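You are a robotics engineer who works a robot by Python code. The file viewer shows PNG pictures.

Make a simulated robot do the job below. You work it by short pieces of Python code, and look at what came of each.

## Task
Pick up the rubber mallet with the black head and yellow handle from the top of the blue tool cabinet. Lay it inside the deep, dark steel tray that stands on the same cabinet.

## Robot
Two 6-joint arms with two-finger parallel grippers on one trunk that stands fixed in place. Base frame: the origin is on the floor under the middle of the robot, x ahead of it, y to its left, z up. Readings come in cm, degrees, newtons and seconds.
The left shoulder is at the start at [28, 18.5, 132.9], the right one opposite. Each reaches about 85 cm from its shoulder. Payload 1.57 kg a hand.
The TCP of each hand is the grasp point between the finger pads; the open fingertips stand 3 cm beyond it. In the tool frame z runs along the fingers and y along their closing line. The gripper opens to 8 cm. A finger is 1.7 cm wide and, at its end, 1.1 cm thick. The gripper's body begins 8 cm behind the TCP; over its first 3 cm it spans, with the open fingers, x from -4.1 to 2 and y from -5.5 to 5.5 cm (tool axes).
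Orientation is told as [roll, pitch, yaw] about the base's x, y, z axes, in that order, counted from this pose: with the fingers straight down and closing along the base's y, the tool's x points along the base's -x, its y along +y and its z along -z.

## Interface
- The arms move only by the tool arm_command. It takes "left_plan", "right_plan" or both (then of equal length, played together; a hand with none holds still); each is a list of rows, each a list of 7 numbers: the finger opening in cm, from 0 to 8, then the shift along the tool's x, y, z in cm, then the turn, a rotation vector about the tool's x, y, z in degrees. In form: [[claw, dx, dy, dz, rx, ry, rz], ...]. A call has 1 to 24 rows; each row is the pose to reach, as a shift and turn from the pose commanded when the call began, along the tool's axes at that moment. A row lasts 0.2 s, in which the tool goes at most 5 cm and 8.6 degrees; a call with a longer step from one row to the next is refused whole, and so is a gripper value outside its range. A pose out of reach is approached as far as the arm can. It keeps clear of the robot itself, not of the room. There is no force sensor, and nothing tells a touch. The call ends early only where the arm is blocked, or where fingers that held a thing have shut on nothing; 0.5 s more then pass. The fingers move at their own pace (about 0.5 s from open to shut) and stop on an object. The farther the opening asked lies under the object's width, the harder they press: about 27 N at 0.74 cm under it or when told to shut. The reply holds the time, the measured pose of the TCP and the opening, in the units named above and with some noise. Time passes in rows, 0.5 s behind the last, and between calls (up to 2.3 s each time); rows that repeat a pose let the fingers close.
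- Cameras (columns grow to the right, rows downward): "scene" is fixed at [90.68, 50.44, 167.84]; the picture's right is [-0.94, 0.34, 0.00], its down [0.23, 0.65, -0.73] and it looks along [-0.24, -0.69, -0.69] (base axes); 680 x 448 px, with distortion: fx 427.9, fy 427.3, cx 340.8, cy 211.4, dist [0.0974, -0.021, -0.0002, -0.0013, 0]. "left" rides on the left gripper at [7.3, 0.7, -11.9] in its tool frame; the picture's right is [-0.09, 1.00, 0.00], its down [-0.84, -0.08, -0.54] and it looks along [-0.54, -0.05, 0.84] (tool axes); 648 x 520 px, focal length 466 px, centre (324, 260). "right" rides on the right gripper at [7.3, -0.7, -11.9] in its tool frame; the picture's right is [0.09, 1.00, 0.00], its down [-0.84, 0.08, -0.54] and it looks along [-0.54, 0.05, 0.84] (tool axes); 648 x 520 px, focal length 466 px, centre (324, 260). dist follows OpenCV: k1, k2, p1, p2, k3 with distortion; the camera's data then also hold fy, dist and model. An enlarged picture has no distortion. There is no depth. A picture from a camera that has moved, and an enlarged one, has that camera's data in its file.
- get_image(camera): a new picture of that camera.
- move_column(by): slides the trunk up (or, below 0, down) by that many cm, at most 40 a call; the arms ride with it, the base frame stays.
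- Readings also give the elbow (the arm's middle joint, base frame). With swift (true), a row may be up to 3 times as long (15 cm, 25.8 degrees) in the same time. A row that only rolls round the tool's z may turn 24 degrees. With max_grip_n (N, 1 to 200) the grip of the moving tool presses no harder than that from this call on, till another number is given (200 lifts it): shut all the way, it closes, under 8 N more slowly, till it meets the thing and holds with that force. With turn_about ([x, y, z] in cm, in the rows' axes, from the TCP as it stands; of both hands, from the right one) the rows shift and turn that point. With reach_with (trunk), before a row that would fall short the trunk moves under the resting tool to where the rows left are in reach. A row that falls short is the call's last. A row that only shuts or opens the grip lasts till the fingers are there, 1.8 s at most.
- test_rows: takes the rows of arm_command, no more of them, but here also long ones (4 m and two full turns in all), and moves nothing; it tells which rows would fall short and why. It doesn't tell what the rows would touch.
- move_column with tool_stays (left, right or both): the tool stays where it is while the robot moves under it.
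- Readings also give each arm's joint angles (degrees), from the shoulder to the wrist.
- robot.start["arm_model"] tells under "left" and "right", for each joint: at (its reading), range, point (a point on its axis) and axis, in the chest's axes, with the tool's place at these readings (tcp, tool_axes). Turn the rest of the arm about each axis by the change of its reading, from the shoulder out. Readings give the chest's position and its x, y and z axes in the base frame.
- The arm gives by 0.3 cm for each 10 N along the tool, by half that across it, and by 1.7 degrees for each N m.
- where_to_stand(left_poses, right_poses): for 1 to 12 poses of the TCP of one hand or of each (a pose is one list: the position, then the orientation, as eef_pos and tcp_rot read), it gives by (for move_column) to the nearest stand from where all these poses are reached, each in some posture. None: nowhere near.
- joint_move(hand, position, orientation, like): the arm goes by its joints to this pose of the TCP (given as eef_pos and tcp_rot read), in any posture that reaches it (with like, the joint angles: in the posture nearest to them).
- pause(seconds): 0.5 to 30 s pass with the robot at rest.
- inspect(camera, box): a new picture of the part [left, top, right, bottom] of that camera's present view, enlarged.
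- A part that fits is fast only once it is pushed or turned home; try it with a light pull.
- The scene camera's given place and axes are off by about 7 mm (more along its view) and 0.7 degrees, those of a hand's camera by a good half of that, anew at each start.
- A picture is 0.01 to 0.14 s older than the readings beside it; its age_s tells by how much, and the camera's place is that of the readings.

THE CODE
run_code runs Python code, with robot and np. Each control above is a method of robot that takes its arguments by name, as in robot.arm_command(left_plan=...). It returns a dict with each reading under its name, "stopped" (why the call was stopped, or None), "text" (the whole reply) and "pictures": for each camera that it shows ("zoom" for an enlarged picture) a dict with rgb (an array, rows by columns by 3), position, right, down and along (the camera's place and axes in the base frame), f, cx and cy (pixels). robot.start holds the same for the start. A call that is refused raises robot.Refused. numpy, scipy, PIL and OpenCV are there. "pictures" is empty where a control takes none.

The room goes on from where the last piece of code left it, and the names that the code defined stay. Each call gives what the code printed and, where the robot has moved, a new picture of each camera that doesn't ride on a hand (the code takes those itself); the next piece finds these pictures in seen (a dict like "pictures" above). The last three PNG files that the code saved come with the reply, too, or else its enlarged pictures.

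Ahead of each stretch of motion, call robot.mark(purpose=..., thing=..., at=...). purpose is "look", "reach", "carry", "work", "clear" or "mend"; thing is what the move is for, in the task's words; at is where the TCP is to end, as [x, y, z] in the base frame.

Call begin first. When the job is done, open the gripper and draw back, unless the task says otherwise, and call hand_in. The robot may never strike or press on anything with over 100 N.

Request:
begin()

```text
The code runs in /workdir/runs/start0.
clock: 0.0
left_eef_pos: [59.15, 14.77, 130.37]
left_tcp_rot: [0.0, -0.1, 0.0]
left_gripper_width: 8.0
left_joint angles: [-6.8, 2.3, 0.0, 120.3, 0.0, 57.4, 6.8]
left_elbow: [32.88, 18.0, 165.29]
right_eef_pos: [47.6, -41.38, 130.11]
right_tcp_rot: [0.0, 0.0, -0.1]
right_gripper_width: 7.96
right_joint angles: [49.5, 0.6, 0.0, 122.9, 0.0, 56.5, -49.5]
right_elbow: [30.48, -21.56, 165.49]
trunk travel left (down, up): [-92.4, 6.6]
chest position: [28.0, 0.01, 132.74]
chest axes: [[1.0, 0.0, -0.0001], [0.0, 1.0, 0.0], [0.0001, 0.0, 1.0]]
at 0 s; pictures: scene
```

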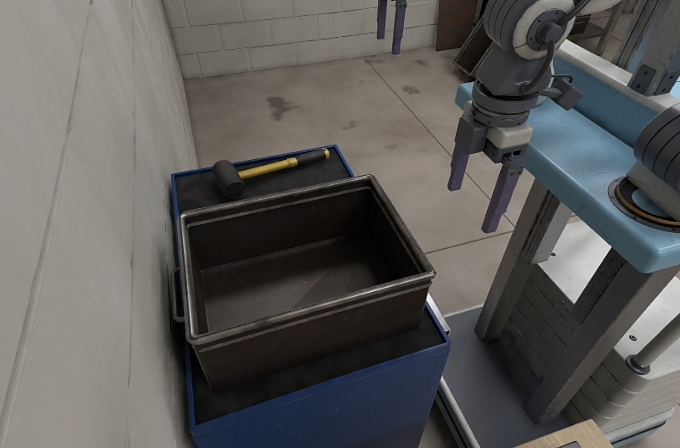

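```python
from PIL import Image
import json
print(robot.start.keys())
print(robot.start['arm_model'])
sc=robot.start['pictures']['scene']
print({k:v for k,v in sc.items() if k!='rgb'})
L=robot.get_image(camera='left'); R=robot.get_image(camera='right')
print(L['text'])
pl=L['pictures']['left']; pr=R['pictures']['right']
print({k:v for k,v in pl.items() if k!='rgb'});print({k:v for k,v in pr.items() if k!='rgb'})
Image.fromarray(pl['rgb']).save('l0.png');Image.fromarray(pr['rgb']).save('r0.png')
Z=robot.inspect(camera='scene',box=[150,120,470,448])
pz=Z['pictures']['zoom'];print({k:v for k,v in pz.items() if k!='rgb'},pz['rgb'].shape)
Image.fromarray(pz['rgb']).save('z0.png')
```

```text
dict_keys(['stopped', 'text', 'clock', 'left_eef_pos', 'left_tcp_rot', 'left_gripper_width', 'left_joint angles', 'left_elbow', 'right_eef_pos', 'right_tcp_rot', 'right_gripper_width', 'right_joint angles', 'right_elbow', 'trunk travel left (down, up)', 'chest position', 'chest axes', 'pictures', 'arm_model'])
{'left': {'at': [-6.78, 2.25, 0.0, 120.32, 0.0, 57.44, 6.77], 'range': [[-112.0, 112.0], [-18.0, 155.0], [0.0, 0.0], [2.0, 147.0], [-164.0, 164.0], [-115.0, 115.0], [-172.0, 172.0]], 'point': [[-0.01, 18.5, -9.99], [-0.01, 18.5, 0.01], [0.37, 18.46, 9.86], [4.79, 17.93, 32.71], [14.49, 16.78, 30.68], [31.08, 14.81, 20.01], [31.08, 14.81, 13.01]], 'axis': [[-0.0001, 0.0, 1.0], [0.118, 0.993, 0.0], [0.0, 0.0, 0.0], [0.118, 0.993, 0.0], [-0.8369, 0.0994, 0.5382], [0.118, 0.993, 0.0], [0.0, 0.0, 1.0]], 'slides': [False, False, False, False, False, False, False], 'tcp': [31.08, 14.81, -2.49], 'tool_axes': [[-1.0, 0.0001, 0.0], [0.0001, 1.0, 0.0], [0.0, 0.0, -1.0]]}, 'right': {'at': [49.51, 0.62, 0.0, 122.87, -0.01, 56.5, -49.51], 'range': [[-112.0, 112.0], [-18.0, 155.0], [0.0, 0.0], [2.0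, 147.0], [-164.0, 164.0], [-115.0, 115.0], [-172.0, 172.0]], 'point': [[-0.01, -18.5, -9.99], [-0.01, -18.5, 0.01], [0.06, -18.58, 9.87], [2.52, -21.47, 32.83], [8.84, -28.87, 30.65], [19.57, -41.44, 19.71], [19.57, -41.44, 12.71]], 'axis': [[0.0001, 0.0, -1.0], [0.7606, 0.6493, 0.0], [0.0, 0.0, 0.0], [0.7606, 0.6493, 0.0], [0.5415, -0.6343, -0.5518], [0.7605, 0.6494, -0.0001], [0.0, -0.0002, -1.0]], 'slides': [False, False, False, False, False, False, False], 'tcp': [19.57, -41.44, -2.79], 'tool_axes': [[-1.0, -0.0001, 0.0], [-0.0001, 1.0, -0.0002], [0.0, -0.0002, -1.0]]}}
{'position': array([ 90.68,  50.44, 167.84]), 'right': array([-0.9422,  0.3351,  0.    ]), 'down': array([ 0.2298,  0.646 , -0.7279]), 'along': array([-0.2439, -0.6858, -0.6856]), 'f': 427.9, 'cx': 340.8, 'cy': 211.4, 'fy': 427.3, 'dist': array([ 0.0974, -0.021 , -0.0002, -0.0013,  0.    ]), 'model': 'radial', 'age_s': 0.032}
taken
{'position': array([ 51.74,  15.41, 142.15]), 'right': array([9.320e-02, 9.956e-01, 2.000e-04]), 'down': array([ 0.837 , -0.0784,  0.5416]), 'along': array([ 0.5393, -0.0503, -0.8406]), 'f': 465.8, 'cx': 324.0, 'cy': 260.0, 'age_s': 0.024}
{'position': array([ 40.31, -42.2 , 142.08]), 'right': array([-0.0902,  0.9959,  0.0015]), 'down': array([0.8368, 0.075 , 0.5425]), 'along': array([ 0.5402,  0.0502, -0.8401]), 'f': 465.8, 'cx': 324.0, 'cy': 260.0, 'age_s': 0.044}
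{'position': array([ 90.68,  50.44, 167.84]), 'right': array([-0.9422,  0.3351,  0.    ]), 'down': array([ 0.2298,  0.646 , -0.7279]), 'along': array([-0.2439, -0.6858, -0.6856]), 'f': 597.2, 'cx': 380.9, 'cy': 126.9, 'age_s': 0.032} (449, 680, 3)
at 0 s; pictures: l0.png, r0.png, z0.png
```

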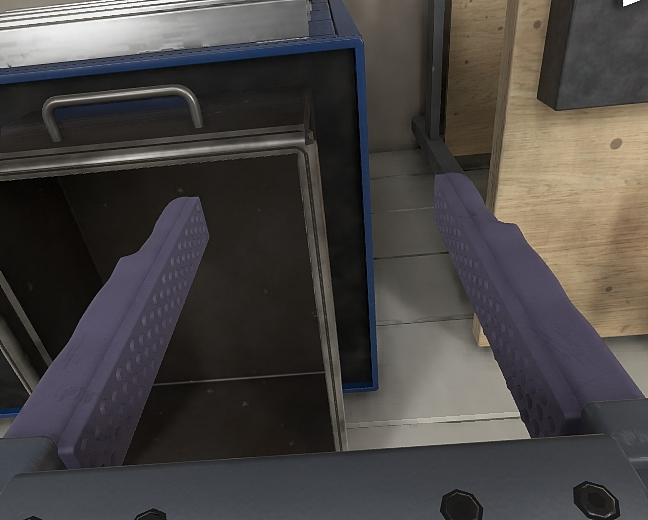

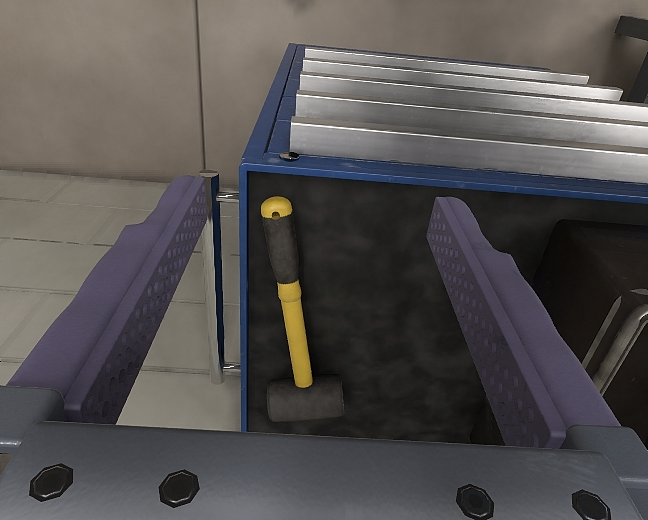

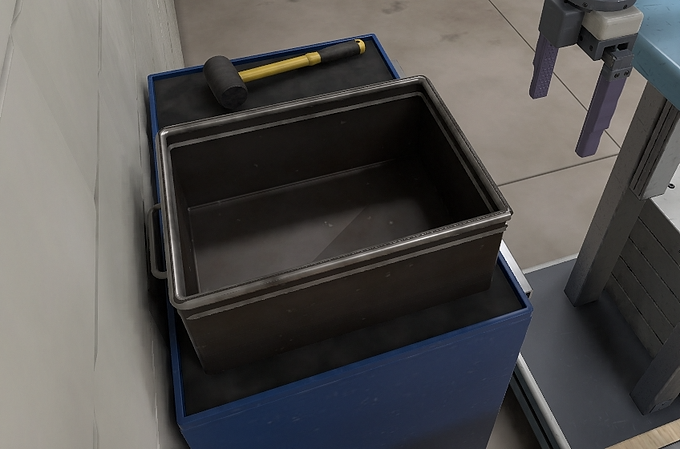

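```python
def zoom(cam,box,fn):
    p=robot.inspect(camera=cam,box=box)['pictures']['zoom']
    Image.fromarray(p['rgb']).save(fn); return p
zs=zoom('scene',[195,115,355,220],'zs.png')
zr=zoom('right',[170,180,480,430],'zr.png')
zs2=zoom('scene',[160,160,460,450-2],'zs2.png')
for p in (zs,zr,zs2): print({k:v for k,v in p.items() if k!='rgb'},p['rgb'].shape)
```

```text
{'position': array([ 90.68,  50.44, 167.84]), 'right': array([-0.9422,  0.3351,  0.    ]), 'down': array([ 0.2298,  0.646 , -0.7279]), 'along': array([-0.2439, -0.6858, -0.6856]), 'f': 1835.8, 'cx': 618.4, 'cy': 412.1, 'age_s': 0.032} (449, 680, 3)
{'position': array([ 40.31, -42.2 , 142.08]), 'right': array([-0.0902,  0.9959,  0.0015]), 'down': array([0.8368, 0.075 , 0.5425]), 'along': array([ 0.5402,  0.0502, -0.8401]), 'f': 968.9, 'cx': 321.9, 'cy': 166.4, 'age_s': 0.044} (520, 648, 3)
{'position': array([ 90.68,  50.44, 167.84]), 'right': array([-0.9422,  0.3351,  0.    ]), 'down': array([ 0.2298,  0.646 , -0.7279]), 'along': array([-0.2439, -0.6858, -0.6856]), 'f': 681.2, 'cx': 386.9, 'cy': 81.7, 'age_s': 0.032} (449, 680, 3)
at 0 s; pictures: zs.png, zr.png, zs2.png
```

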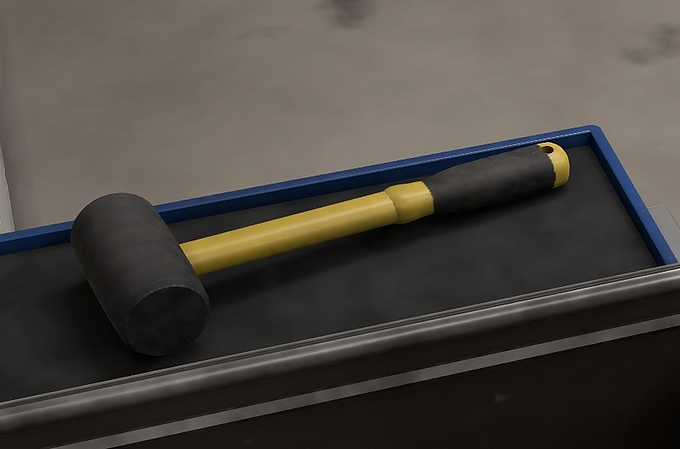

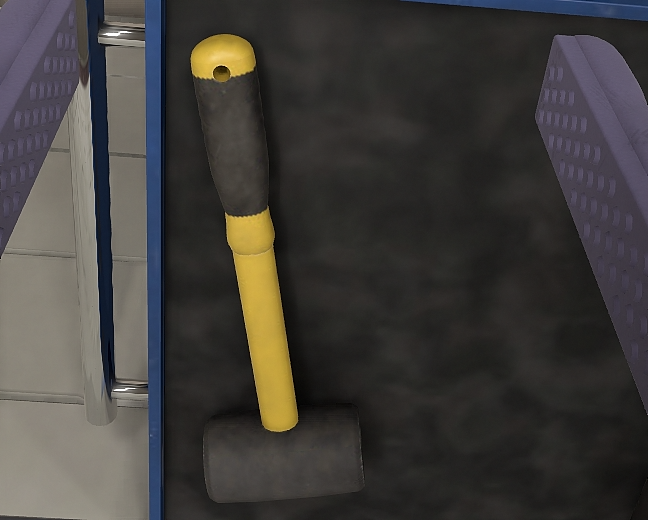

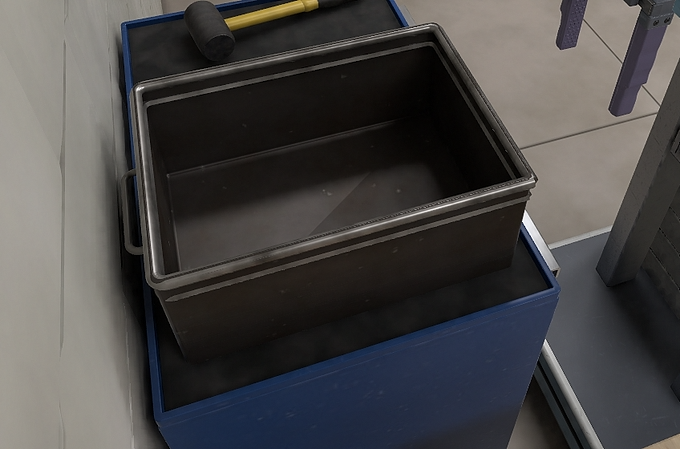

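```python
import cv2
np.set_printoptions(precision=2,suppress=True)
def ray(p,uv):
    u,v=uv
    if 'dist' in p and p.get('dist') is not None:
        K=np.array([[p['f'],0,p['cx']],[0,p.get('fy',p['f']),p['cy']],[0,0,1.]])
        x,y=cv2.undistortPoints(np.array([[[u,v]]],float),K,np.array(p['dist'],float))[0,0]
    else: x,y=(u-p['cx'])/p['f'],(v-p['cy'])/p['f']
    d=x*np.array(p['right'])+y*np.array(p['down'])+np.array(p['along'])
    return np.array(p['position'],float),d/np.linalg.norm(d)
def tri(*obs):
    A=np.zeros((3,3));b=np.zeros(3);rs=[]
    for p,uv in obs:
        o,d=ray(p,uv);M=np.eye(3)-np.outer(d,d);A+=M;b+=M@o;rs.append((o,M))
    X=np.linalg.solve(A,b)
    return X,[round(float(np.linalg.norm(M@(X-o))),2) for o,M in rs]
def onz(p,uv,z):
    o,d=ray(p,uv);return o+d*(z-o[2])/d[2]
def proj(p,X):
    d=np.array(X,float)-p['position'];x=d@p['right']/(d@p['along']);y=d@p['down']/(d@p['along'])
    if p.get('dist') is not None:
        k1,k2,p1,p2,k3=p['dist'];r2=x*x+y*y;s=1+k1*r2+k2*r2*r2
        x,y=x*s+2*p1*x*y+p2*(r2+2*x*x),y*s+p1*(r2+2*y*y)+2*p2*x*y
    return np.array([p['cx']+p['f']*x,p['cy']+p.get('fy',p['f'])*y])
print('hole',tri((zs,(548,149)),(zr,(221,73))))
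print('collar top',tri((zs,(426,188)),(zr,(247,215))))
print('head joint',tri((zs,(184,250)),(zr,(280,431))))
print('head centre',tri((zs,(141,273)),(zr,(284,454))))
print('cab corner',tri((zs,(598,126)),(pr,(241,164))))
print('cab corner near-left',tri((sc,(450,342)),(pl,(362,38))))
print('cab corner far-left',tri((sc,(190,432)),(pl,(377,389))))
print('tray corner near-left',tri((sc,(434,274)),(pl,(314,142))))
```

```text
hole (array([ 62.43, -44.72,  98.56]), [0.78, 0.78])
collar top (array([ 70.99, -43.05,  98.72]), [0.7, 0.7])
head joint (array([ 86.52, -40.22,  99.97]), [0.63, 0.63])
head centre (array([ 89.28, -39.77,  99.33]), [0.67, 0.67])
cab corner (array([ 57.77, -48.48,  96.87]), [0.85, 0.85])
cab corner near-left (array([57.98, 18.24, 96.07]), [0.05, 0.05])
cab corner far-left (array([103.68,  18.05,  96.36]), [0.12, 0.12])
tray corner near-left (array([ 61.62,  13.9 , 112.26]), [0.1, 0.1])
at 0 s; pictures: none, as the robot has not moved
```

```python
for n,uv in dict(nl=(536,180),nr=(437,24),fr=(133,85),fl=(151,287)).items(): print('rim outer',n,onz(zs2,uv,112.2))
for n,uv in dict(fr=(168,174),nr=(410,118)).items(): print('floor',n,onz(zs2,uv,96))
for n,uv in dict(fl=(188,361),nl=(511,266)).items(): print('foot outer',n,onz(zs2,uv,95.5))
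print('cab fr',onz(sc,(171,174),96.3))
zf=zoom('scene',[350,0,440,60],'zf.png')
zg=zoom('scene',[410,130,580,242],'zg.png')
zt=zoom('right',[440,190,648,450],'zt.png')
for t,z in ((np.array(robot.start['right_eef_pos']),zf),(np.array(robot.start['left_eef_pos']),zg)):
    for s in (-1,1):
        for dx in (-.85,.85):
            print(s,dx,proj(z,t+[dx,s*4,-3]),proj(z,t+[dx,s*5.1,-3]))
```

```text
rim outer nl [ 61.34  13.9  112.2 ]
rim outer nr [ 61.02 -13.4  112.2 ]
rim outer fr [ 99.43 -14.76 112.2 ]
rim outer fl [100.    13.11 112.2 ]
floor fr [ 98.93 -14.23  96.  ]
floor nr [ 64.54 -13.03  96.  ]
foot outer fl [99.9 12.3 95.5]
foot outer nl [61.71 13.56 95.5 ]
cab fr [102.63 -49.73  96.3 ]
-1 -0.85 [222.13 259.  ] [208.52 246.36]
-1 0.85 [172.7  266.02] [159.39 253.29]
1 -0.85 [327.37 356.68] [342.76 370.97]
1 0.85 [275.62 364.51] [290.68 378.92]
-1 -0.85 [203.71 227.23] [188.14 209.18]
-1 0.85 [162.68 237.35] [147.5  219.05]
1 -0.85 [329.25 372.86] [348.42 395.1 ]
1 0.85 [285.18 385.01] [303.9  407.57]
at 0 s; pictures: zf.png, zg.png, zt.png
```

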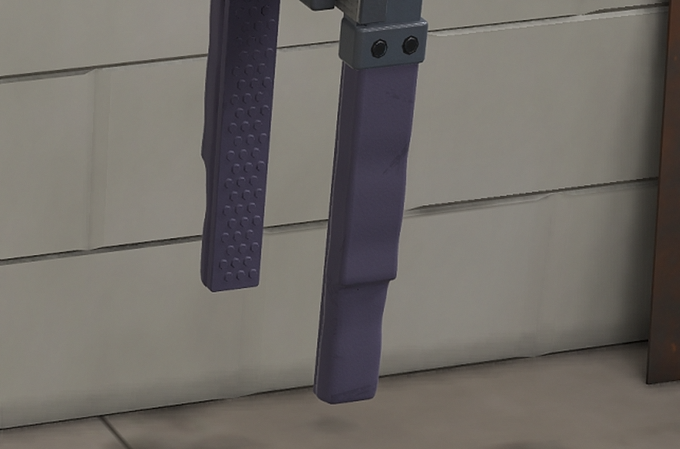

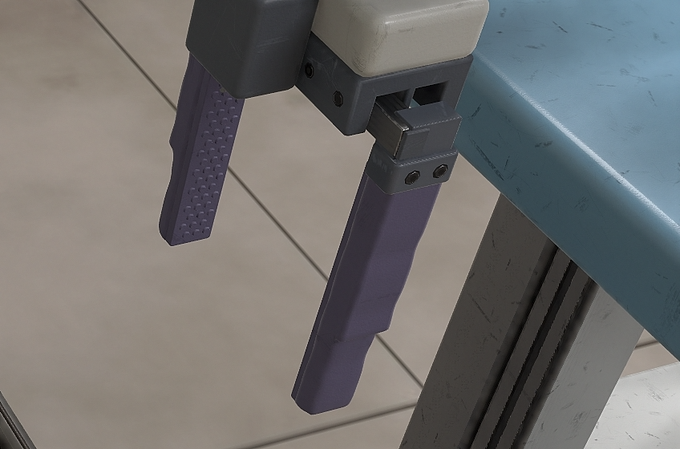

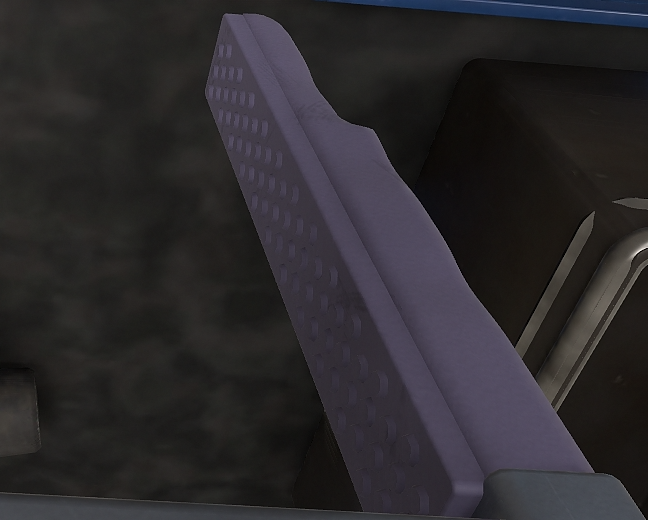

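```python
zl1=zoom('left',[150,10,400,260],'zl1.png')
zl2=zoom('left',[290,150,500,460],'zl2.png')
zr2=zoom('right',[165,140,315,260],'zr2.png')
```

```text
at 0 s; pictures: zl1.png, zl2.png, zr2.png
```

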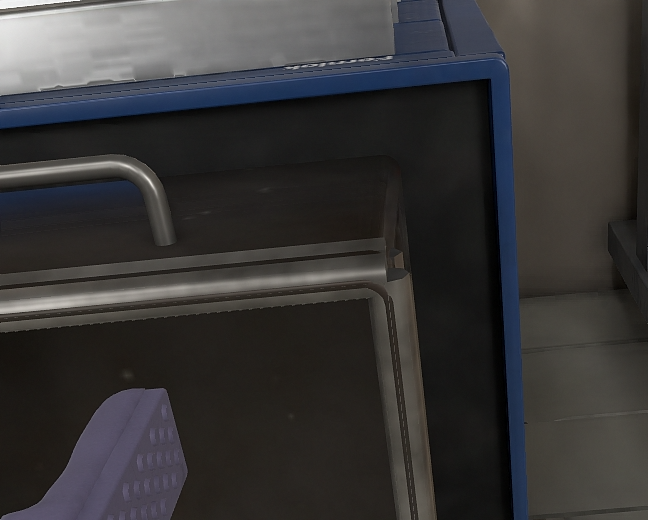

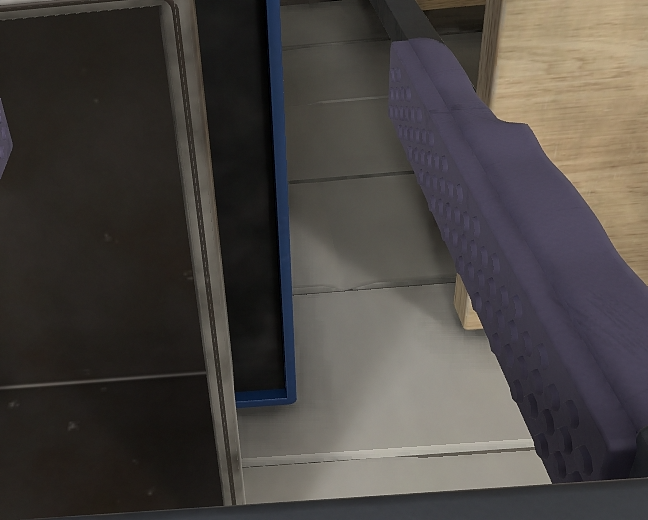

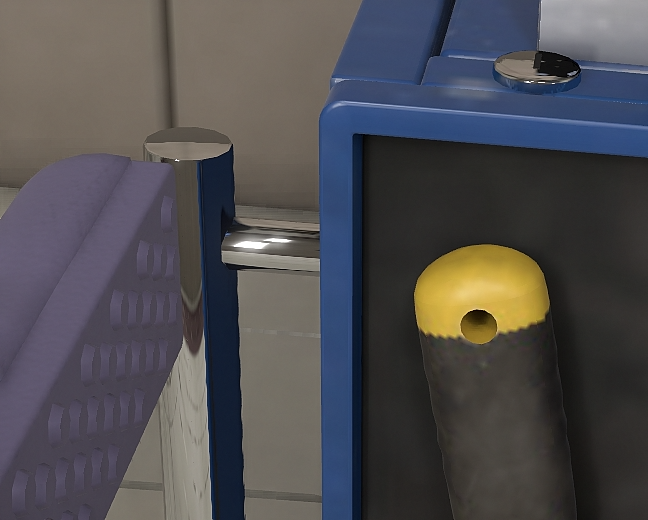

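```python
za=zoom('scene',[345,255,495,355],'za.png')
zb=zoom('scene',[140,315,330,440],'zb.png')
zc=zoom('scene',[155,160,335,280],'zc.png')
```

```text
at 0 s; pictures: za.png, zb.png, zc.png
```

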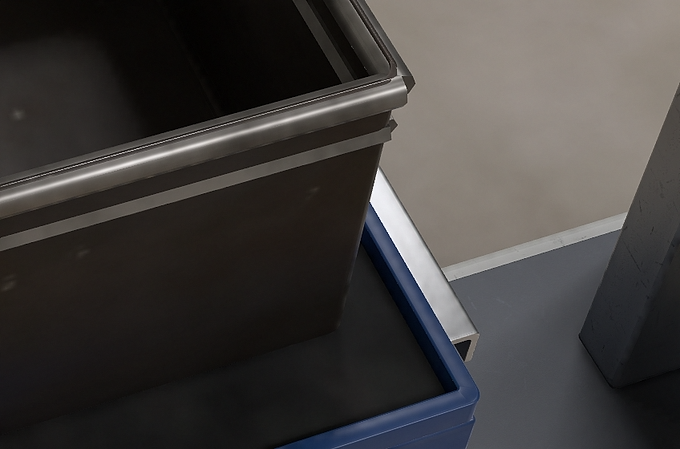

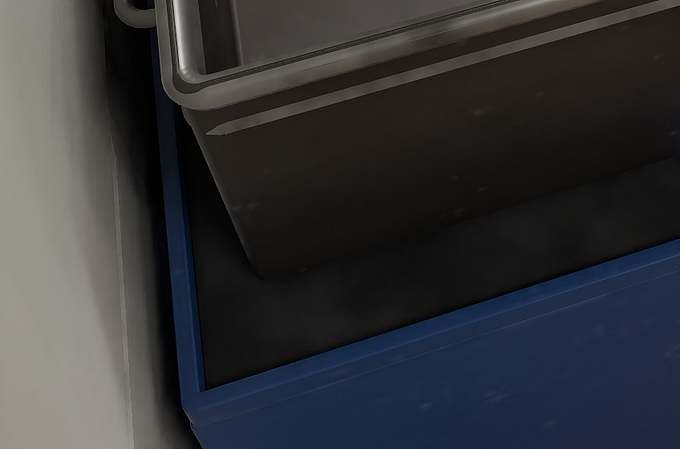

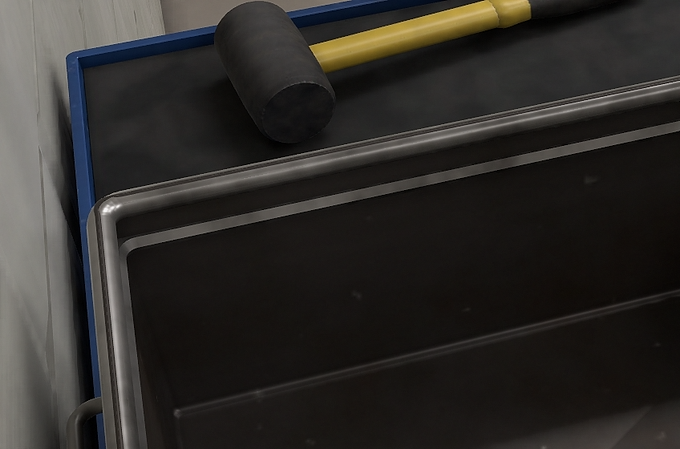

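```python
from scipy.spatial.transform import Rotation as Rot
from scipy.optimize import least_squares
R0=np.diag([-1.,1,-1])
def Rtool(rpy): return Rot.from_euler('xyz',rpy,degrees=True).as_matrix()@R0
def corr(p,c):
    q=dict(p);M=np.array([p['right'],p['down'],p['along']]).T
    M2=M@Rot.from_rotvec(np.radians(c[3:])).as_matrix()
    q['position']=p['position']+M@c[:3];q['right'],q['down'],q['along']=M2.T;return q
S,Lc,Rc=0,1,2
tl,tr=np.array(robot.start['left_eef_pos']),np.array(robot.start['right_eef_pos'])
Rl,Rr=Rtool(robot.start['left_tcp_rot']),Rtool(robot.start['right_tcp_rot'])
fing=[(Rc,zr,(556,36),'r',1,1),(Rc,zr,(536,121),'r',-1,1),(Rc,zr2,(174,165),'r',1,-1),(Rc,zr2,(183,340),'r',-1,-1),
(Lc,zl1,(165,389),'l',1,-1),(Lc,zl1,(187,472),'l',-1,-1),(Lc,zl2,(391,42),'l',1,1),(Lc,zl2,(389,108),'l',-1,1),
(S,zf,(258,286),'r',1,-1),(S,zf,(212,292),'r',-1,-1),(S,zg,(210,237),'l',1,-1),(S,zg,(170,246),'l',-1,-1),(S,zg,(292,396),'l',-1,1),(S,zf,(314,392),'r',-1,1)]
pts={'hole':[(S,zs,(548,149)),(Rc,zr2,(479,326))],
'nl':[(Lc,zl1,(491,78)),(S,za,(458,389))],'fl':[(Lc,zl2,(287,397)),(S,zb,(202,391))],
'nr':[(Rc,zr2,(353,133)),(S,zs,(589,131))],'fr':[(S,zc,(78,57))],
'tnl':[(Lc,zl1,(387,289)),(S,za,(392,72))]}
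init={'hole':[62,-44,98],'nl':[58,18,96],'fl':[103,18,96],'nr':[58,-48,96],'fr':[103,-48,96],'tnl':[62,13,112]}
def BA(pts,init):
    names=list(pts)
    def res(x):
        C=x[:18].reshape(3,6);w,tz=x[18:20];P=dict(zip(names,x[20:].reshape(-1,3)));r=[]
        r+=list(C[0]/[.4,.4,.7,.4,.4,.4])+list(C[1]/[.25,.25,.4,.25,.25,.25])+list(C[2]/[.25,.25,.4,.25,.25,.25])+[(w-.8)/.1,(tz-3)/.15]
        for c,p,uv,h,sx,sy in fing:
            X=(tl+Rl@[sx*w,sy*4,tz]) if h=='l' else (tr+Rr@[sx*w,sy*4,tz])
            r+=list((proj(corr(p,C[c]),X)-uv)/p['f']/(0.0015 if c==S else .005))
        for n in names:
            for c,p,uv in pts[n]: r+=list((proj(corr(p,C[c]),P[n])-uv)/p['f']/0.0015)
        r+=[(P[n][2]-P['nl'][2])/.05 for n in('fl','nr','fr')]
        r+=list((P['fr']-P['nr']-P['fl']+P['nl'])[:2]/.05)+[(P['fl']-P['nl'])@(P['nr']-P['nl'])/66/.05]
        return np.array(r)
    s=least_squares(res,np.r_[np.zeros(18),.8,3,np.ravel([init[n] for n in names])])
    C=s.x[:18].reshape(3,6);P=dict(zip(names,s.x[20:].reshape(-1,3)))
    print('cost',s.cost,'\n',C,s.x[18:20]);[print(n,P[n]) for n in names]
    return C,P
C,P=BA(pts,init)
cs=lambda p:corr(p,C[0]);cl=lambda p:corr(p,C[1]);cr=lambda p:corr(p,C[2])
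print('collar top',tri((cs(zs),(426,188)),(cr(zr),(247,215))))
print('head centre',tri((cs(zs),(141,273)),(cr(zr),(284,454))))
print('face centre',tri((cs(zs),(167,321)),(cr(zr),(362,447))))
print('tray foot nl',tri((cs(za),(338,328)),(cl(zl1),(398,158))))
zt_=P['tnl'][2]
print('rim seam fl',onz(cs(zb),(178,90),zt_),'fr',onz(cs(zc),(99,203),zt_),'nr',onz(cs(zs2),(435,26),zt_))
for pitch in (0,-10,-15,-20):
    print(pitch,Rtool([0,pitch,10])[:,2],robot.where_to_stand(right_poses=[[84,-41,98.5,0,pitch,10],[87,0,98.5,0,pitch,10],[87,0,119,0,pitch,10]])['text'])
```

```text
cost 10.041479124103622 
 [[ 0.12  0.26 -0.48  0.38 -0.4  -0.82]
 [ 0.2   0.08  0.21 -0.25  0.17  0.12]
 [ 0.25 -0.08  0.04  0.13  0.04 -0.02]] [0.79 2.96]
hole [ 62.8  -44.82  98.82]
nl [58.9  17.92 97.11]
fl [102.8  17.9  97.1]
nr [ 58.87 -48.1   97.11]
fr [102.78 -48.13  97.12]
tnl [ 62.08  13.54 113.21]
collar top (array([ 71.39, -43.14,  98.77]), [0.03, 0.03])
head centre (array([ 89.85, -39.76,  99.14]), [0.11, 0.11])
face centre (array([ 88.99, -34.81,  99.03]), [0.02, 0.02])
tray foot nl (array([61.95, 13.56, 96.44]), [0.01, 0.01])
rim seam fl [ 99.9   13.59 113.21] fr [ 99.76 -13.27 113.21] nr [ 62.22 -12.79 113.21]
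0 [ 0.  0. -1.] by: None
-10 [ 0.17  0.03 -0.98] by: 0.0
-15 [ 0.25  0.04 -0.97] by: 0.0
-20 [ 0.34  0.06 -0.94] by: 0.0
at 0 s; pictures: scene
```

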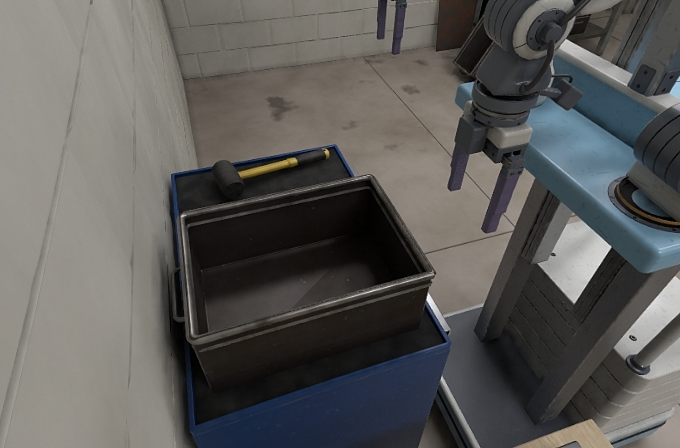

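```python
from scipy.spatial.transform import Slerp
cmd={'p':tr.copy(),'R':Rr.copy()}
def rows_of(poses):
    out=[]
    for g,p,Rm in poses:
        out.append([float(g)]+list(map(float,cmd['R'].T@(p-cmd['p'])))+list(map(float,np.degrees(Rot.from_matrix(cmd['R'].T@Rm).as_rotvec()))))
    return out
def bez(ctrl,n=400):
    t=np.linspace(0,1,n)[:,None];c=[np.array(x,float)[None]*np.ones_like(t) for x in ctrl]
    while len(c)>1:c=[a*(1-t)+b*t for a,b in zip(c[:-1],c[1:])]
    return c[0]
def prof(n,a=.25,b=.3):
    t=(np.arange(n*20)+.5)/(n*20);v=np.minimum(1,np.minimum(t/a,(1-t)/b));v=np.sin(v*np.pi/2);s=np.cumsum(v);return (s/s[-1])[19::20]
def along(path,n,R1,g0,g1,rs=(0,1),**k):
    d=np.r_[0,np.cumsum(np.linalg.norm(np.diff(path,axis=0),axis=1))];sl=Slerp([0,1],Rot.from_matrix([cmd['R'],R1]));out=[]
    for s in prof(n,**k):
        p=np.array([np.interp(s*d[-1],d,path[:,i]) for i in range(3)]);u=np.clip((s-rs[0])/(rs[1]-rs[0]),0,1)
        out.append((g0+(g1-g0)*s,p,sl(u).as_matrix()))
    return out
def go(poses,**k):
    r=robot.arm_command(right_plan=rows_of(poses),**k);print(r['text'])
    if r['stopped'] is None: cmd['p'],cmd['R']=poses[-1][1].copy(),poses[-1][2].copy()
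    else: cmd['p'],cmd['R']=np.array(r['right_eef_pos']),Rtool(r['right_tcp_rot'])
    return r
Rg=Rtool([0,-15,10.6]);G=np.array([84.5,-40.76,99.7]);pre=G-9*Rg[:,2]
poses=along(bez([cmd['p'],pre-14*Rg[:,2],pre]),15,Rg,8,8,rs=(0,.9))
print(np.linalg.norm(np.diff([cmd['p']]+[p for _,p,_ in poses],axis=0),axis=1))
Rp=Rtool([0,-15,0])
t=robot.test_rows(right_plan=rows_of(poses+[(8,G,Rg),(8,G+[0,0,21],Rg),(8,np.array([88.6,-1,121]),Rp),(8,np.array([88.6,-1,99.8]),Rp)]))
print(t['text'])
```

```text
[0.73 2.07 3.05 3.5  3.54 3.54 3.54 3.54 3.54 3.54 3.53 3.31 2.7  1.76
 0.61]
every row is in reach
at 0 s; pictures: scene
```

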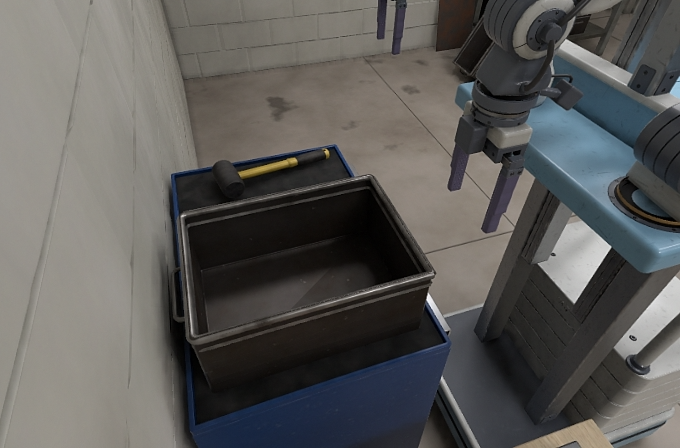

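```python
robot.mark(purpose='reach',thing='rubber mallet',at=list(map(float,G)))
poses=along(bez([cmd['p'],pre-14*Rg[:,2],pre]),15,Rg,8,6.5,rs=(0,.9))
r1=go(poses)
pr1=robot.get_image(camera='right')['pictures']['right'];Image.fromarray(pr1['rgb']).save('r1.png')
zs1=zoom('scene',[180,80,360,220],'zs1.png')
print(proj(cr(pr1),[84.74,-40.72,98.8]),proj(cr(pr1),[89.85,-39.76,99.1]))
```

```text
clock: 3.5
left_eef_pos: [59.16, 14.77, 130.36]
left_tcp_rot: [0.0, -0.1, 0.0]
left_gripper_width: 8.0
left_joint angles: [-6.8, 2.3, 0.0, 120.3, 0.0, 57.4, 6.8]
left_elbow: [32.88, 18.0, 165.29]
right_eef_pos: [82.04, -41.09, 108.41]
right_tcp_rot: [0.0, -14.9, 10.7]
right_gripper_width: 6.71
right_joint angles: [26.1, 58.6, 0.0, 73.4, 14.9, 36.8, -47.7]
right_elbow: [54.97, -31.68, 146.91]
right joints allow a turn about the tool's z of: [220.0, -120.0]
trunk travel left (down, up): [-92.4, 6.6]
chest position: [28.0, -0.0, 132.74]
chest axes: [[1.0, 0.0, -0.0001], [0.0, 1.0, 0.0], [0.0001, 0.0, 1.0]]
[317.06 148.26] [309.67 230.03]
at 4 s; pictures: scene, r1.png, zs1.png
```

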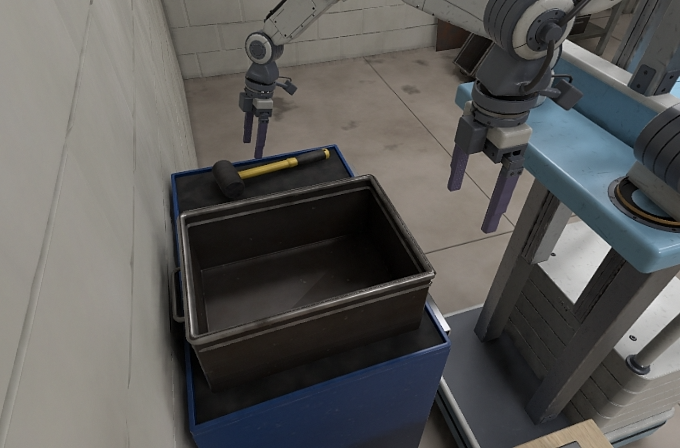

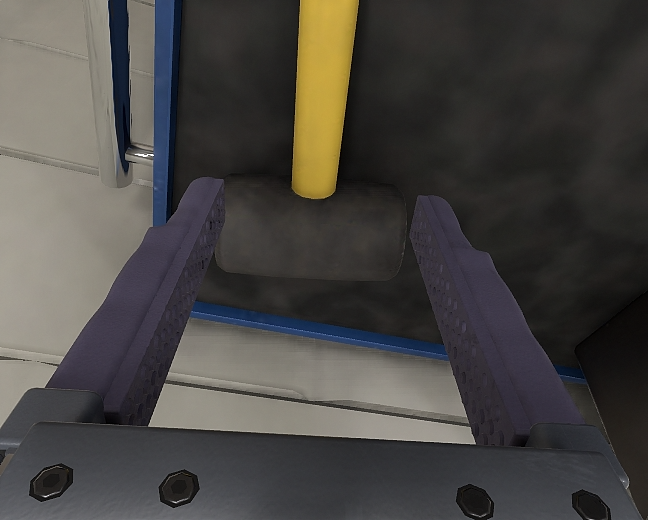

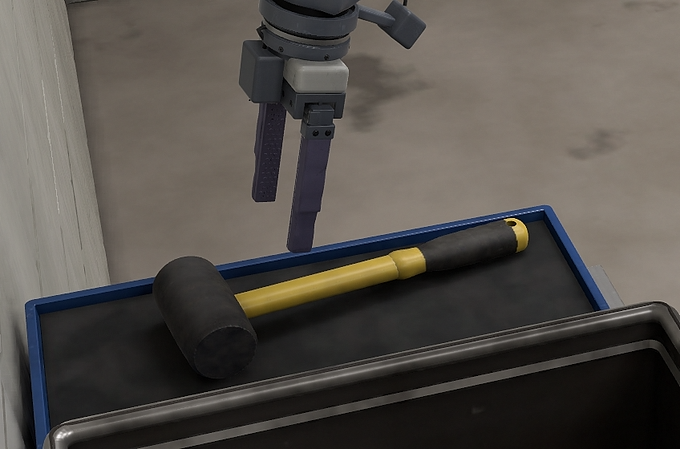

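```python
print('joint top',tri((cr(pr1),(313,199)),(cr(zr),(280,431))), tri((cr(pr1),(313,199)),(cr(zr),(280,431)),(cs(zs),(184,250))))
for uv in [(299,0),(358,0),(293,150),(342,150),(292,185),(337,185)]: print(uv,onz(cr(pr1),uv,98.8))
t1=np.array(r1['right_eef_pos']);R1=Rtool(r1['right_tcp_rot']);h=r1['right_gripper_width']/2
for sy in(-1,1):
    for sx in (1,-1): print(sx,sy,proj(cs(zs1),t1+R1@[sx*.79,sy*h,2.96]),proj(cr(pr1),t1+R1@[sx*.79,sy*h,2.96]))
print('far lip',[proj(cr(pr1),[102.78,y,z]) for y in(-42,-32) for z in (96.1,97.1)])
print('tray foot fr',onz(cr(pr1),(574,349),96.4))
print('head edges',onz(cr(pr1),(309,279),99.1),onz(cr(pr1),(216,230),99.1),onz(cr(pr1),(405,236),99.1))
o,d=ray(cr(pr1),(309,279));hc=np.array([89.85,-39.76,99.1]);print('head r',np.linalg.norm(np.cross(hc-o,d)))
print(cmd['p'],t1)
zr3=zoom('right',[180,150,460,380],'zr3.png')
print([proj(cr(zr3),[102.78,y,z]) for y in(-42,-32) for z in (96.1,97.1)])
```

```text
joint top (array([ 86.93, -40.28,  99.96]), [0.04, 0.04]) (array([ 87.07, -40.24,  99.79]), [0.03, 0.06, 0.06])
(299, 0) [ 78.58 -43.09  98.8 ]
(358, 0) [ 77.95 -40.95  98.8 ]
(293, 150) [ 85.17 -41.81  98.8 ]
(342, 150) [ 84.49 -39.54  98.8 ]
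(292, 185) [ 87.27 -41.39  98.8 ]
(337, 185) [ 86.6  -39.15  98.8 ]
1 -1 [273.63 202.53] [222.66 182.67]
-1 -1 [254.7  203.49] [223.82 223.46]
1 1 [304.78 245.66] [416.68 198.99]
-1 1 [285.34 247.  ] [408.15 238.19]
far lip [array([243.42, 310.51]), array([241.62, 320.92]), array([362.82, 332.12]), array([363.22, 342.41])]
tray foot fr [ 99.33 -14.37  96.4 ]
head edges [ 93.98 -38.74  99.1 ] [ 91.4  -44.82  99.1 ] [ 88.72 -34.5   99.1 ]
head r 2.740387882415178
[ 82.21 -41.19 108.39] [ 82.04 -41.09 108.41]
[array([150.83, 362.9 ]), array([146.75, 386.44]), array([420.78, 411.75]), array([421.67, 435.02])]
at 4 s; pictures: zr3.png
```

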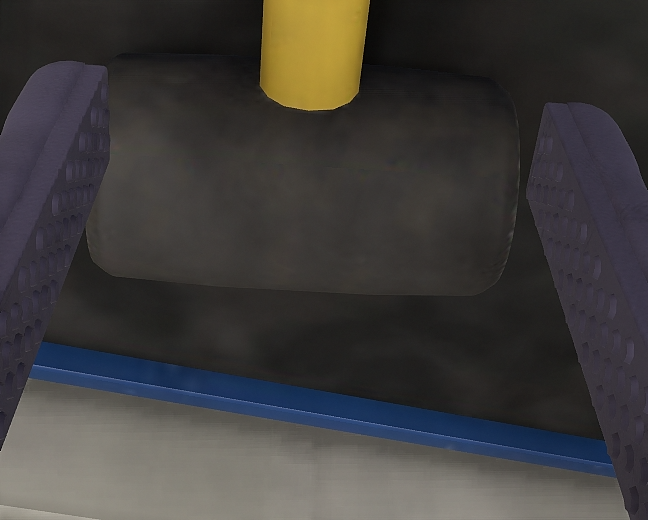

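```python
G=np.array([84.6,-40.8,99.65])
robot.mark(purpose='reach',thing='rubber mallet',at=list(map(float,G)))
poses=along(bez([cmd['p'],G]),6,Rg,6.5,5.0,a=.3,b=.5)+[(0,G,Rg)]
r2=go(poses)
pr2=robot.get_image(camera='right')['pictures']['right'];Image.fromarray(pr2['rgb']).save('r2.png')
zs3=zoom('scene',[180,80,360,220],'zs3.png')
```

```text
clock: 6.0
left_eef_pos: [59.15, 14.77, 130.36]
left_tcp_rot: [0.0, -0.1, 0.0]
left_gripper_width: 8.0
left_joint angles: [-6.8, 2.3, 0.0, 120.3, 0.0, 57.4, 6.8]
left_elbow: [32.88, 18.0, 165.29]
right_eef_pos: [84.55, -40.79, 99.63]
right_tcp_rot: [0.0, -15.0, 10.7]
right_gripper_width: 2.27
right_joint angles: [24.7, 73.1, 0.0, 60.9, 15.3, 34.5, -47.0]
right_elbow: [57.32, -32.11, 138.98]
right joints allow a turn about the tool's z of: [220.0, -120.0]
trunk travel left (down, up): [-92.4, 6.6]
chest position: [28.0, 0.01, 132.74]
chest axes: [[1.0, 0.0, 0.0], [0.0, 1.0, 0.0], [0.0, 0.0, 1.0]]
at 6 s; pictures: scene, r2.png, zs3.png
```

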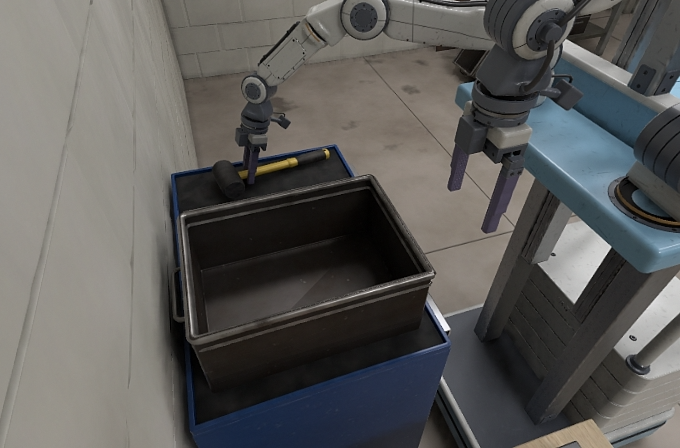

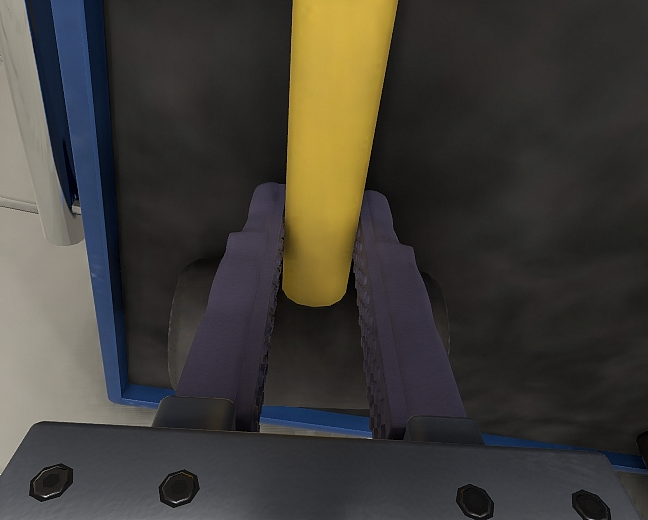

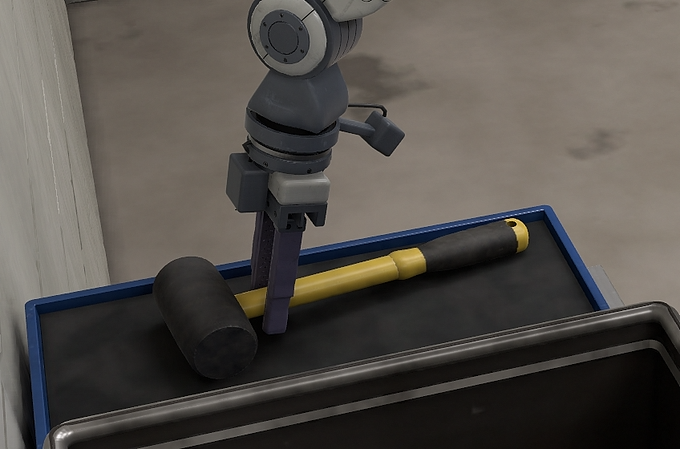

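```python
PL=np.array([88.6,-0.5,99.9])
robot.mark(purpose='carry',thing='rubber mallet',at=list(map(float,PL)))
up=G+[0.3,1.0,12]
r3=go(along(bez([G,G+[0,0,6],up]),7,Rg,0,0,a=.5,b=.35))
pr3=robot.get_image(camera='right')['pictures']['right'];Image.fromarray(pr3['rgb']).save('r3.png')
zs4=zoom('scene',[180,70,360,210],'zs4.png')
dlt=np.array(r3['right_eef_pos'])-np.array(r2['right_eef_pos'])
print(proj(cs(zs4),P['hole']+dlt),proj(cs(zs4),np.array([88.99,-34.81,99.03])+dlt))
```

```text
clock: 8.1
left_eef_pos: [59.18, 14.76, 130.35]
left_tcp_rot: [0.0, -0.1, 0.0]
left_gripper_width: 8.0
left_joint angles: [-6.8, 2.3, 0.0, 120.3, 0.0, 57.4, 6.8]
left_elbow: [32.88, 18.0, 165.29]
right_eef_pos: [84.83, -39.8, 111.6]
right_tcp_rot: [0.0, -14.8, 10.7]
right_gripper_width: 2.27
right_joint angles: [23.6, 58.4, 0.0, 66.4, 12.1, 43.5, -42.1]
right_elbow: [55.08, -30.31, 147.14]
right joints allow a turn about the tool's z of: [210.0, -130.0]
trunk travel left (down, up): [-92.4, 6.6]
chest position: [28.02, -0.01, 132.73]
chest axes: [[1.0, 0.0, -0.0003], [0.0, 1.0, 0.0001], [0.0003, -0.0001, 1.0]]
[508.62 137.94] [195.24 264.02]
at 8 s; pictures: scene, r3.png, zs4.png
```

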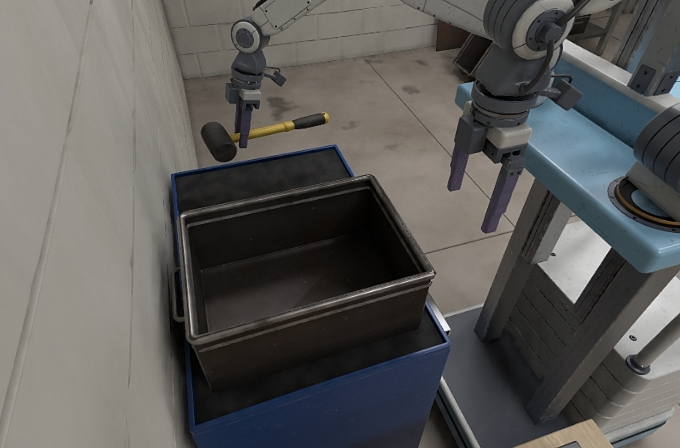

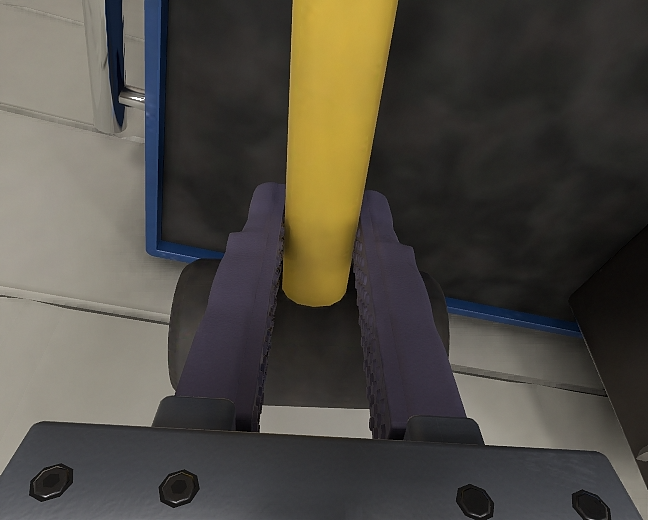

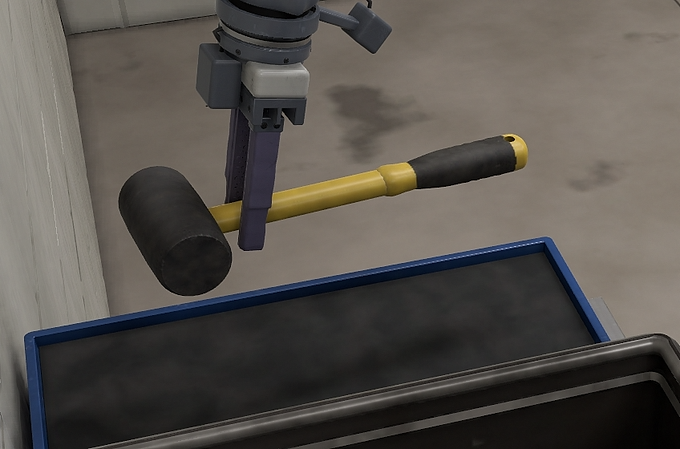

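```python
print('handle end',onz(cr(zr2),(483,244),97.3),onz(cs(zs),(570,168),97.5))
over=np.array([88.6,-0.5,118.5])
poses=along(bez([cmd['p'],[85.3,-38,125.5],[88.6,-3,125],over]),16,Rp,0,0,rs=(.05,.9),a=.3,b=.35)
A=np.array([p for _,p,_ in poses]);print(A)
assert A[(A[:,1]>-24)&(A[:,1]<-4),2].min()>120
robot.mark(purpose='carry',thing='rubber mallet',at=list(map(float,PL)))
r4=go(poses)
pr4=robot.get_image(camera='right')['pictures']['right'];Image.fromarray(pr4['rgb']).save('r4.png')
pl4=robot.get_image(camera='left')['pictures']['left'];Image.fromarray(pl4['rgb']).save('l4.png')
zs5=zoom('scene',[150,110,460,360],'zs5.png')
```

```text
handle end [ 61.38 -44.92  97.3 ] [ 61.48 -44.03  97.5 ]
[[ 84.92 -39.7  112.24]
 [ 85.   -39.18 113.89]
 [ 85.17 -37.73 116.14]
 [ 85.44 -35.22 118.33]
 [ 85.77 -32.01 120.06]
 [ 86.12 -28.53 121.28]
 [ 86.47 -24.94 122.11]
 [ 86.82 -21.3  122.62]
 [ 87.16 -17.62 122.87]
 [ 87.5  -13.93 122.86]
 [ 87.83 -10.27 122.57]
 [ 88.13  -6.82 121.99]
 [ 88.37  -3.89 121.11]
 [ 88.53  -1.79 120.02]
 [ 88.59  -0.74 118.96]
 [ 88.6   -0.5  118.5 ]]
clock: 11.8
left_eef_pos: [59.18, 14.78, 130.34]
left_tcp_rot: [0.0, -0.1, 0.0]
left_gripper_width: 8.0
left_joint angles: [-6.8, 2.3, 0.0, 120.3, 0.0, 57.4, 6.8]
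left_elbow: [32.88, 18.0, 165.29]
right_eef_pos: [88.36, -0.5, 118.36]
right_tcp_rot: [0.0, -14.9, 0.0]
right_gripper_width: 2.27
right_joint angles: [-18.2, 56.0, 0.0, 56.9, -5.8, 52.9, 21.0]
right_elbow: [55.72, -9.11, 147.97]
right joints allow a turn about the tool's z of: [150.0, -190.0]
trunk travel left (down, up): [-92.4, 6.6]
chest position: [28.03, 0.02, 132.74]
chest axes: [[1.0, 0.0, -0.0003], [0.0, 1.0, 0.0], [0.0003, 0.0, 1.0]]
at 12 s; pictures: scene, r4.png, l4.png, zs5.png
```

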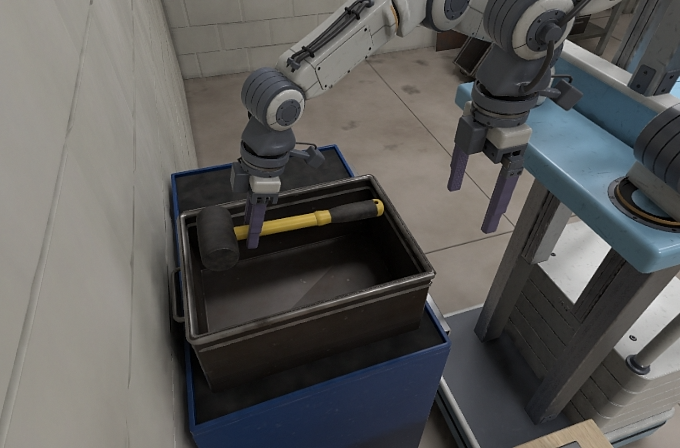

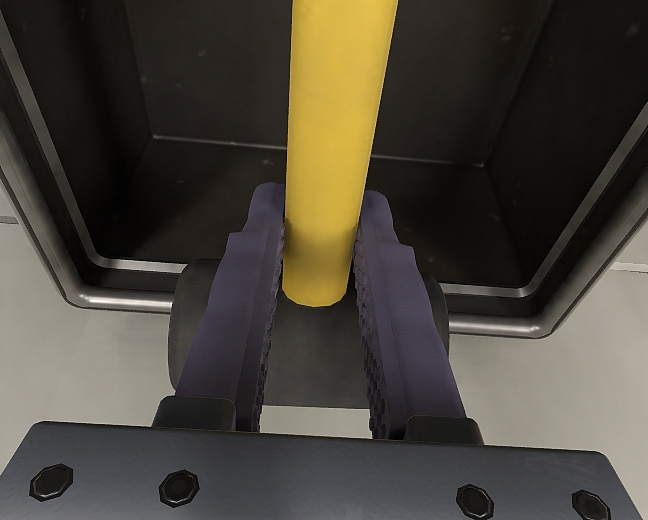

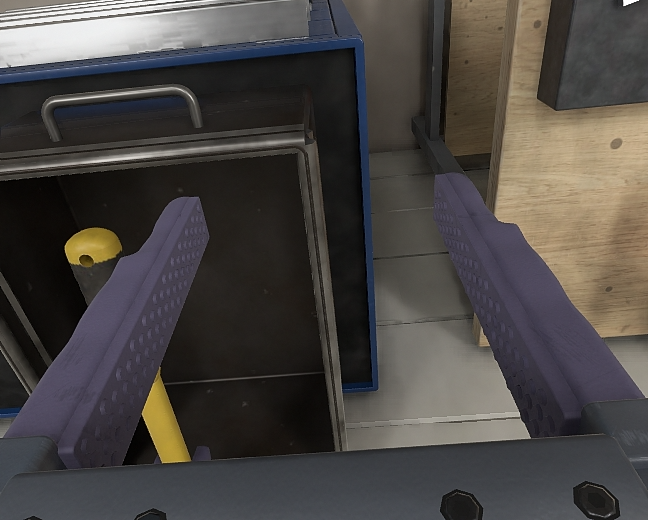

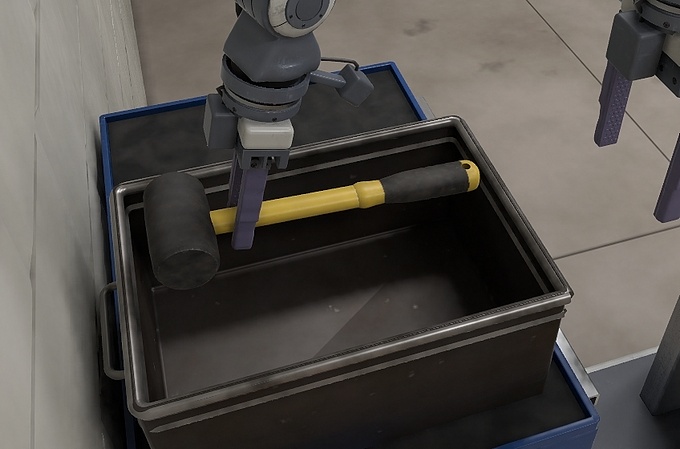

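```python
print('hole',tri((cs(zs5),(466,166)),(cl(pl4),(86,261))))
print('end',onz(cl(pl4),(95,227),116.2),onz(cs(zs5),(480,175),116.2))
print('floor fr',tri((cr(pr4),(155,137)),(cs(zc),(177,412))))
print('floor fl',tri((cr(pr4),(483,165)),(cs(zb),(241,63))))
print('floor far edge by left cam',onz(cl(pl4),(240,378),96.4),onz(cl(pl4),(240,378),97), 'right',onz(cr(pr4),(440,161),96.4),onz(cr(pr4),(440,161),97))
X,e=tri((cr(pr4),(104,258)),(cs(zc),(128,252)));print('ledge fr inner',X,e)
print('ledge far',onz(cr(pr4),(480,287),X[2]),'near ledge (left cam)',onz(cl(pl4),(100,171),X[2]),onz(cl(pl4),(100,171),113))
print('near ledge (scene)',onz(cs(za),(315,40),X[2]))
print('head far edge',onz(cs(zs5),(146,230),117.8))
zl5=zoom('left',[0,120,200,290],'zl5.png');zs6=zoom('scene',[340,170,450,290],'zs6.png')
```

```text
hole (array([ 66.39,  -0.53, 117.64]), [0.01, 0.01])
end [ 64.83   0.01 116.2 ] [ 64.89  -0.3  116.2 ]
floor fr (array([ 99.35, -12.87,  97.32]), [0.03, 0.03])
floor fl (array([ 96.51,   8.86, 104.79]), [2.26, 2.26])
floor far edge by left cam [99.95 -0.49 96.4 ] [99.32 -0.28 97.  ] right [99.78  9.59 96.4 ] [99.37  9.39 97.  ]
ledge fr inner [ 99.04 -12.35 110.29] [0.11, 0.11]
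ledge far [ 98.84   9.74 110.29] near ledge (left cam) [ 63.35  -1.55 110.29] [ 62.37  -0.08 113.  ]
near ledge (scene) [ 62.7    9.03 110.29]
head far edge [ 96.76  -1.38 117.8 ]
at 12 s; pictures: zl5.png, zs6.png
```

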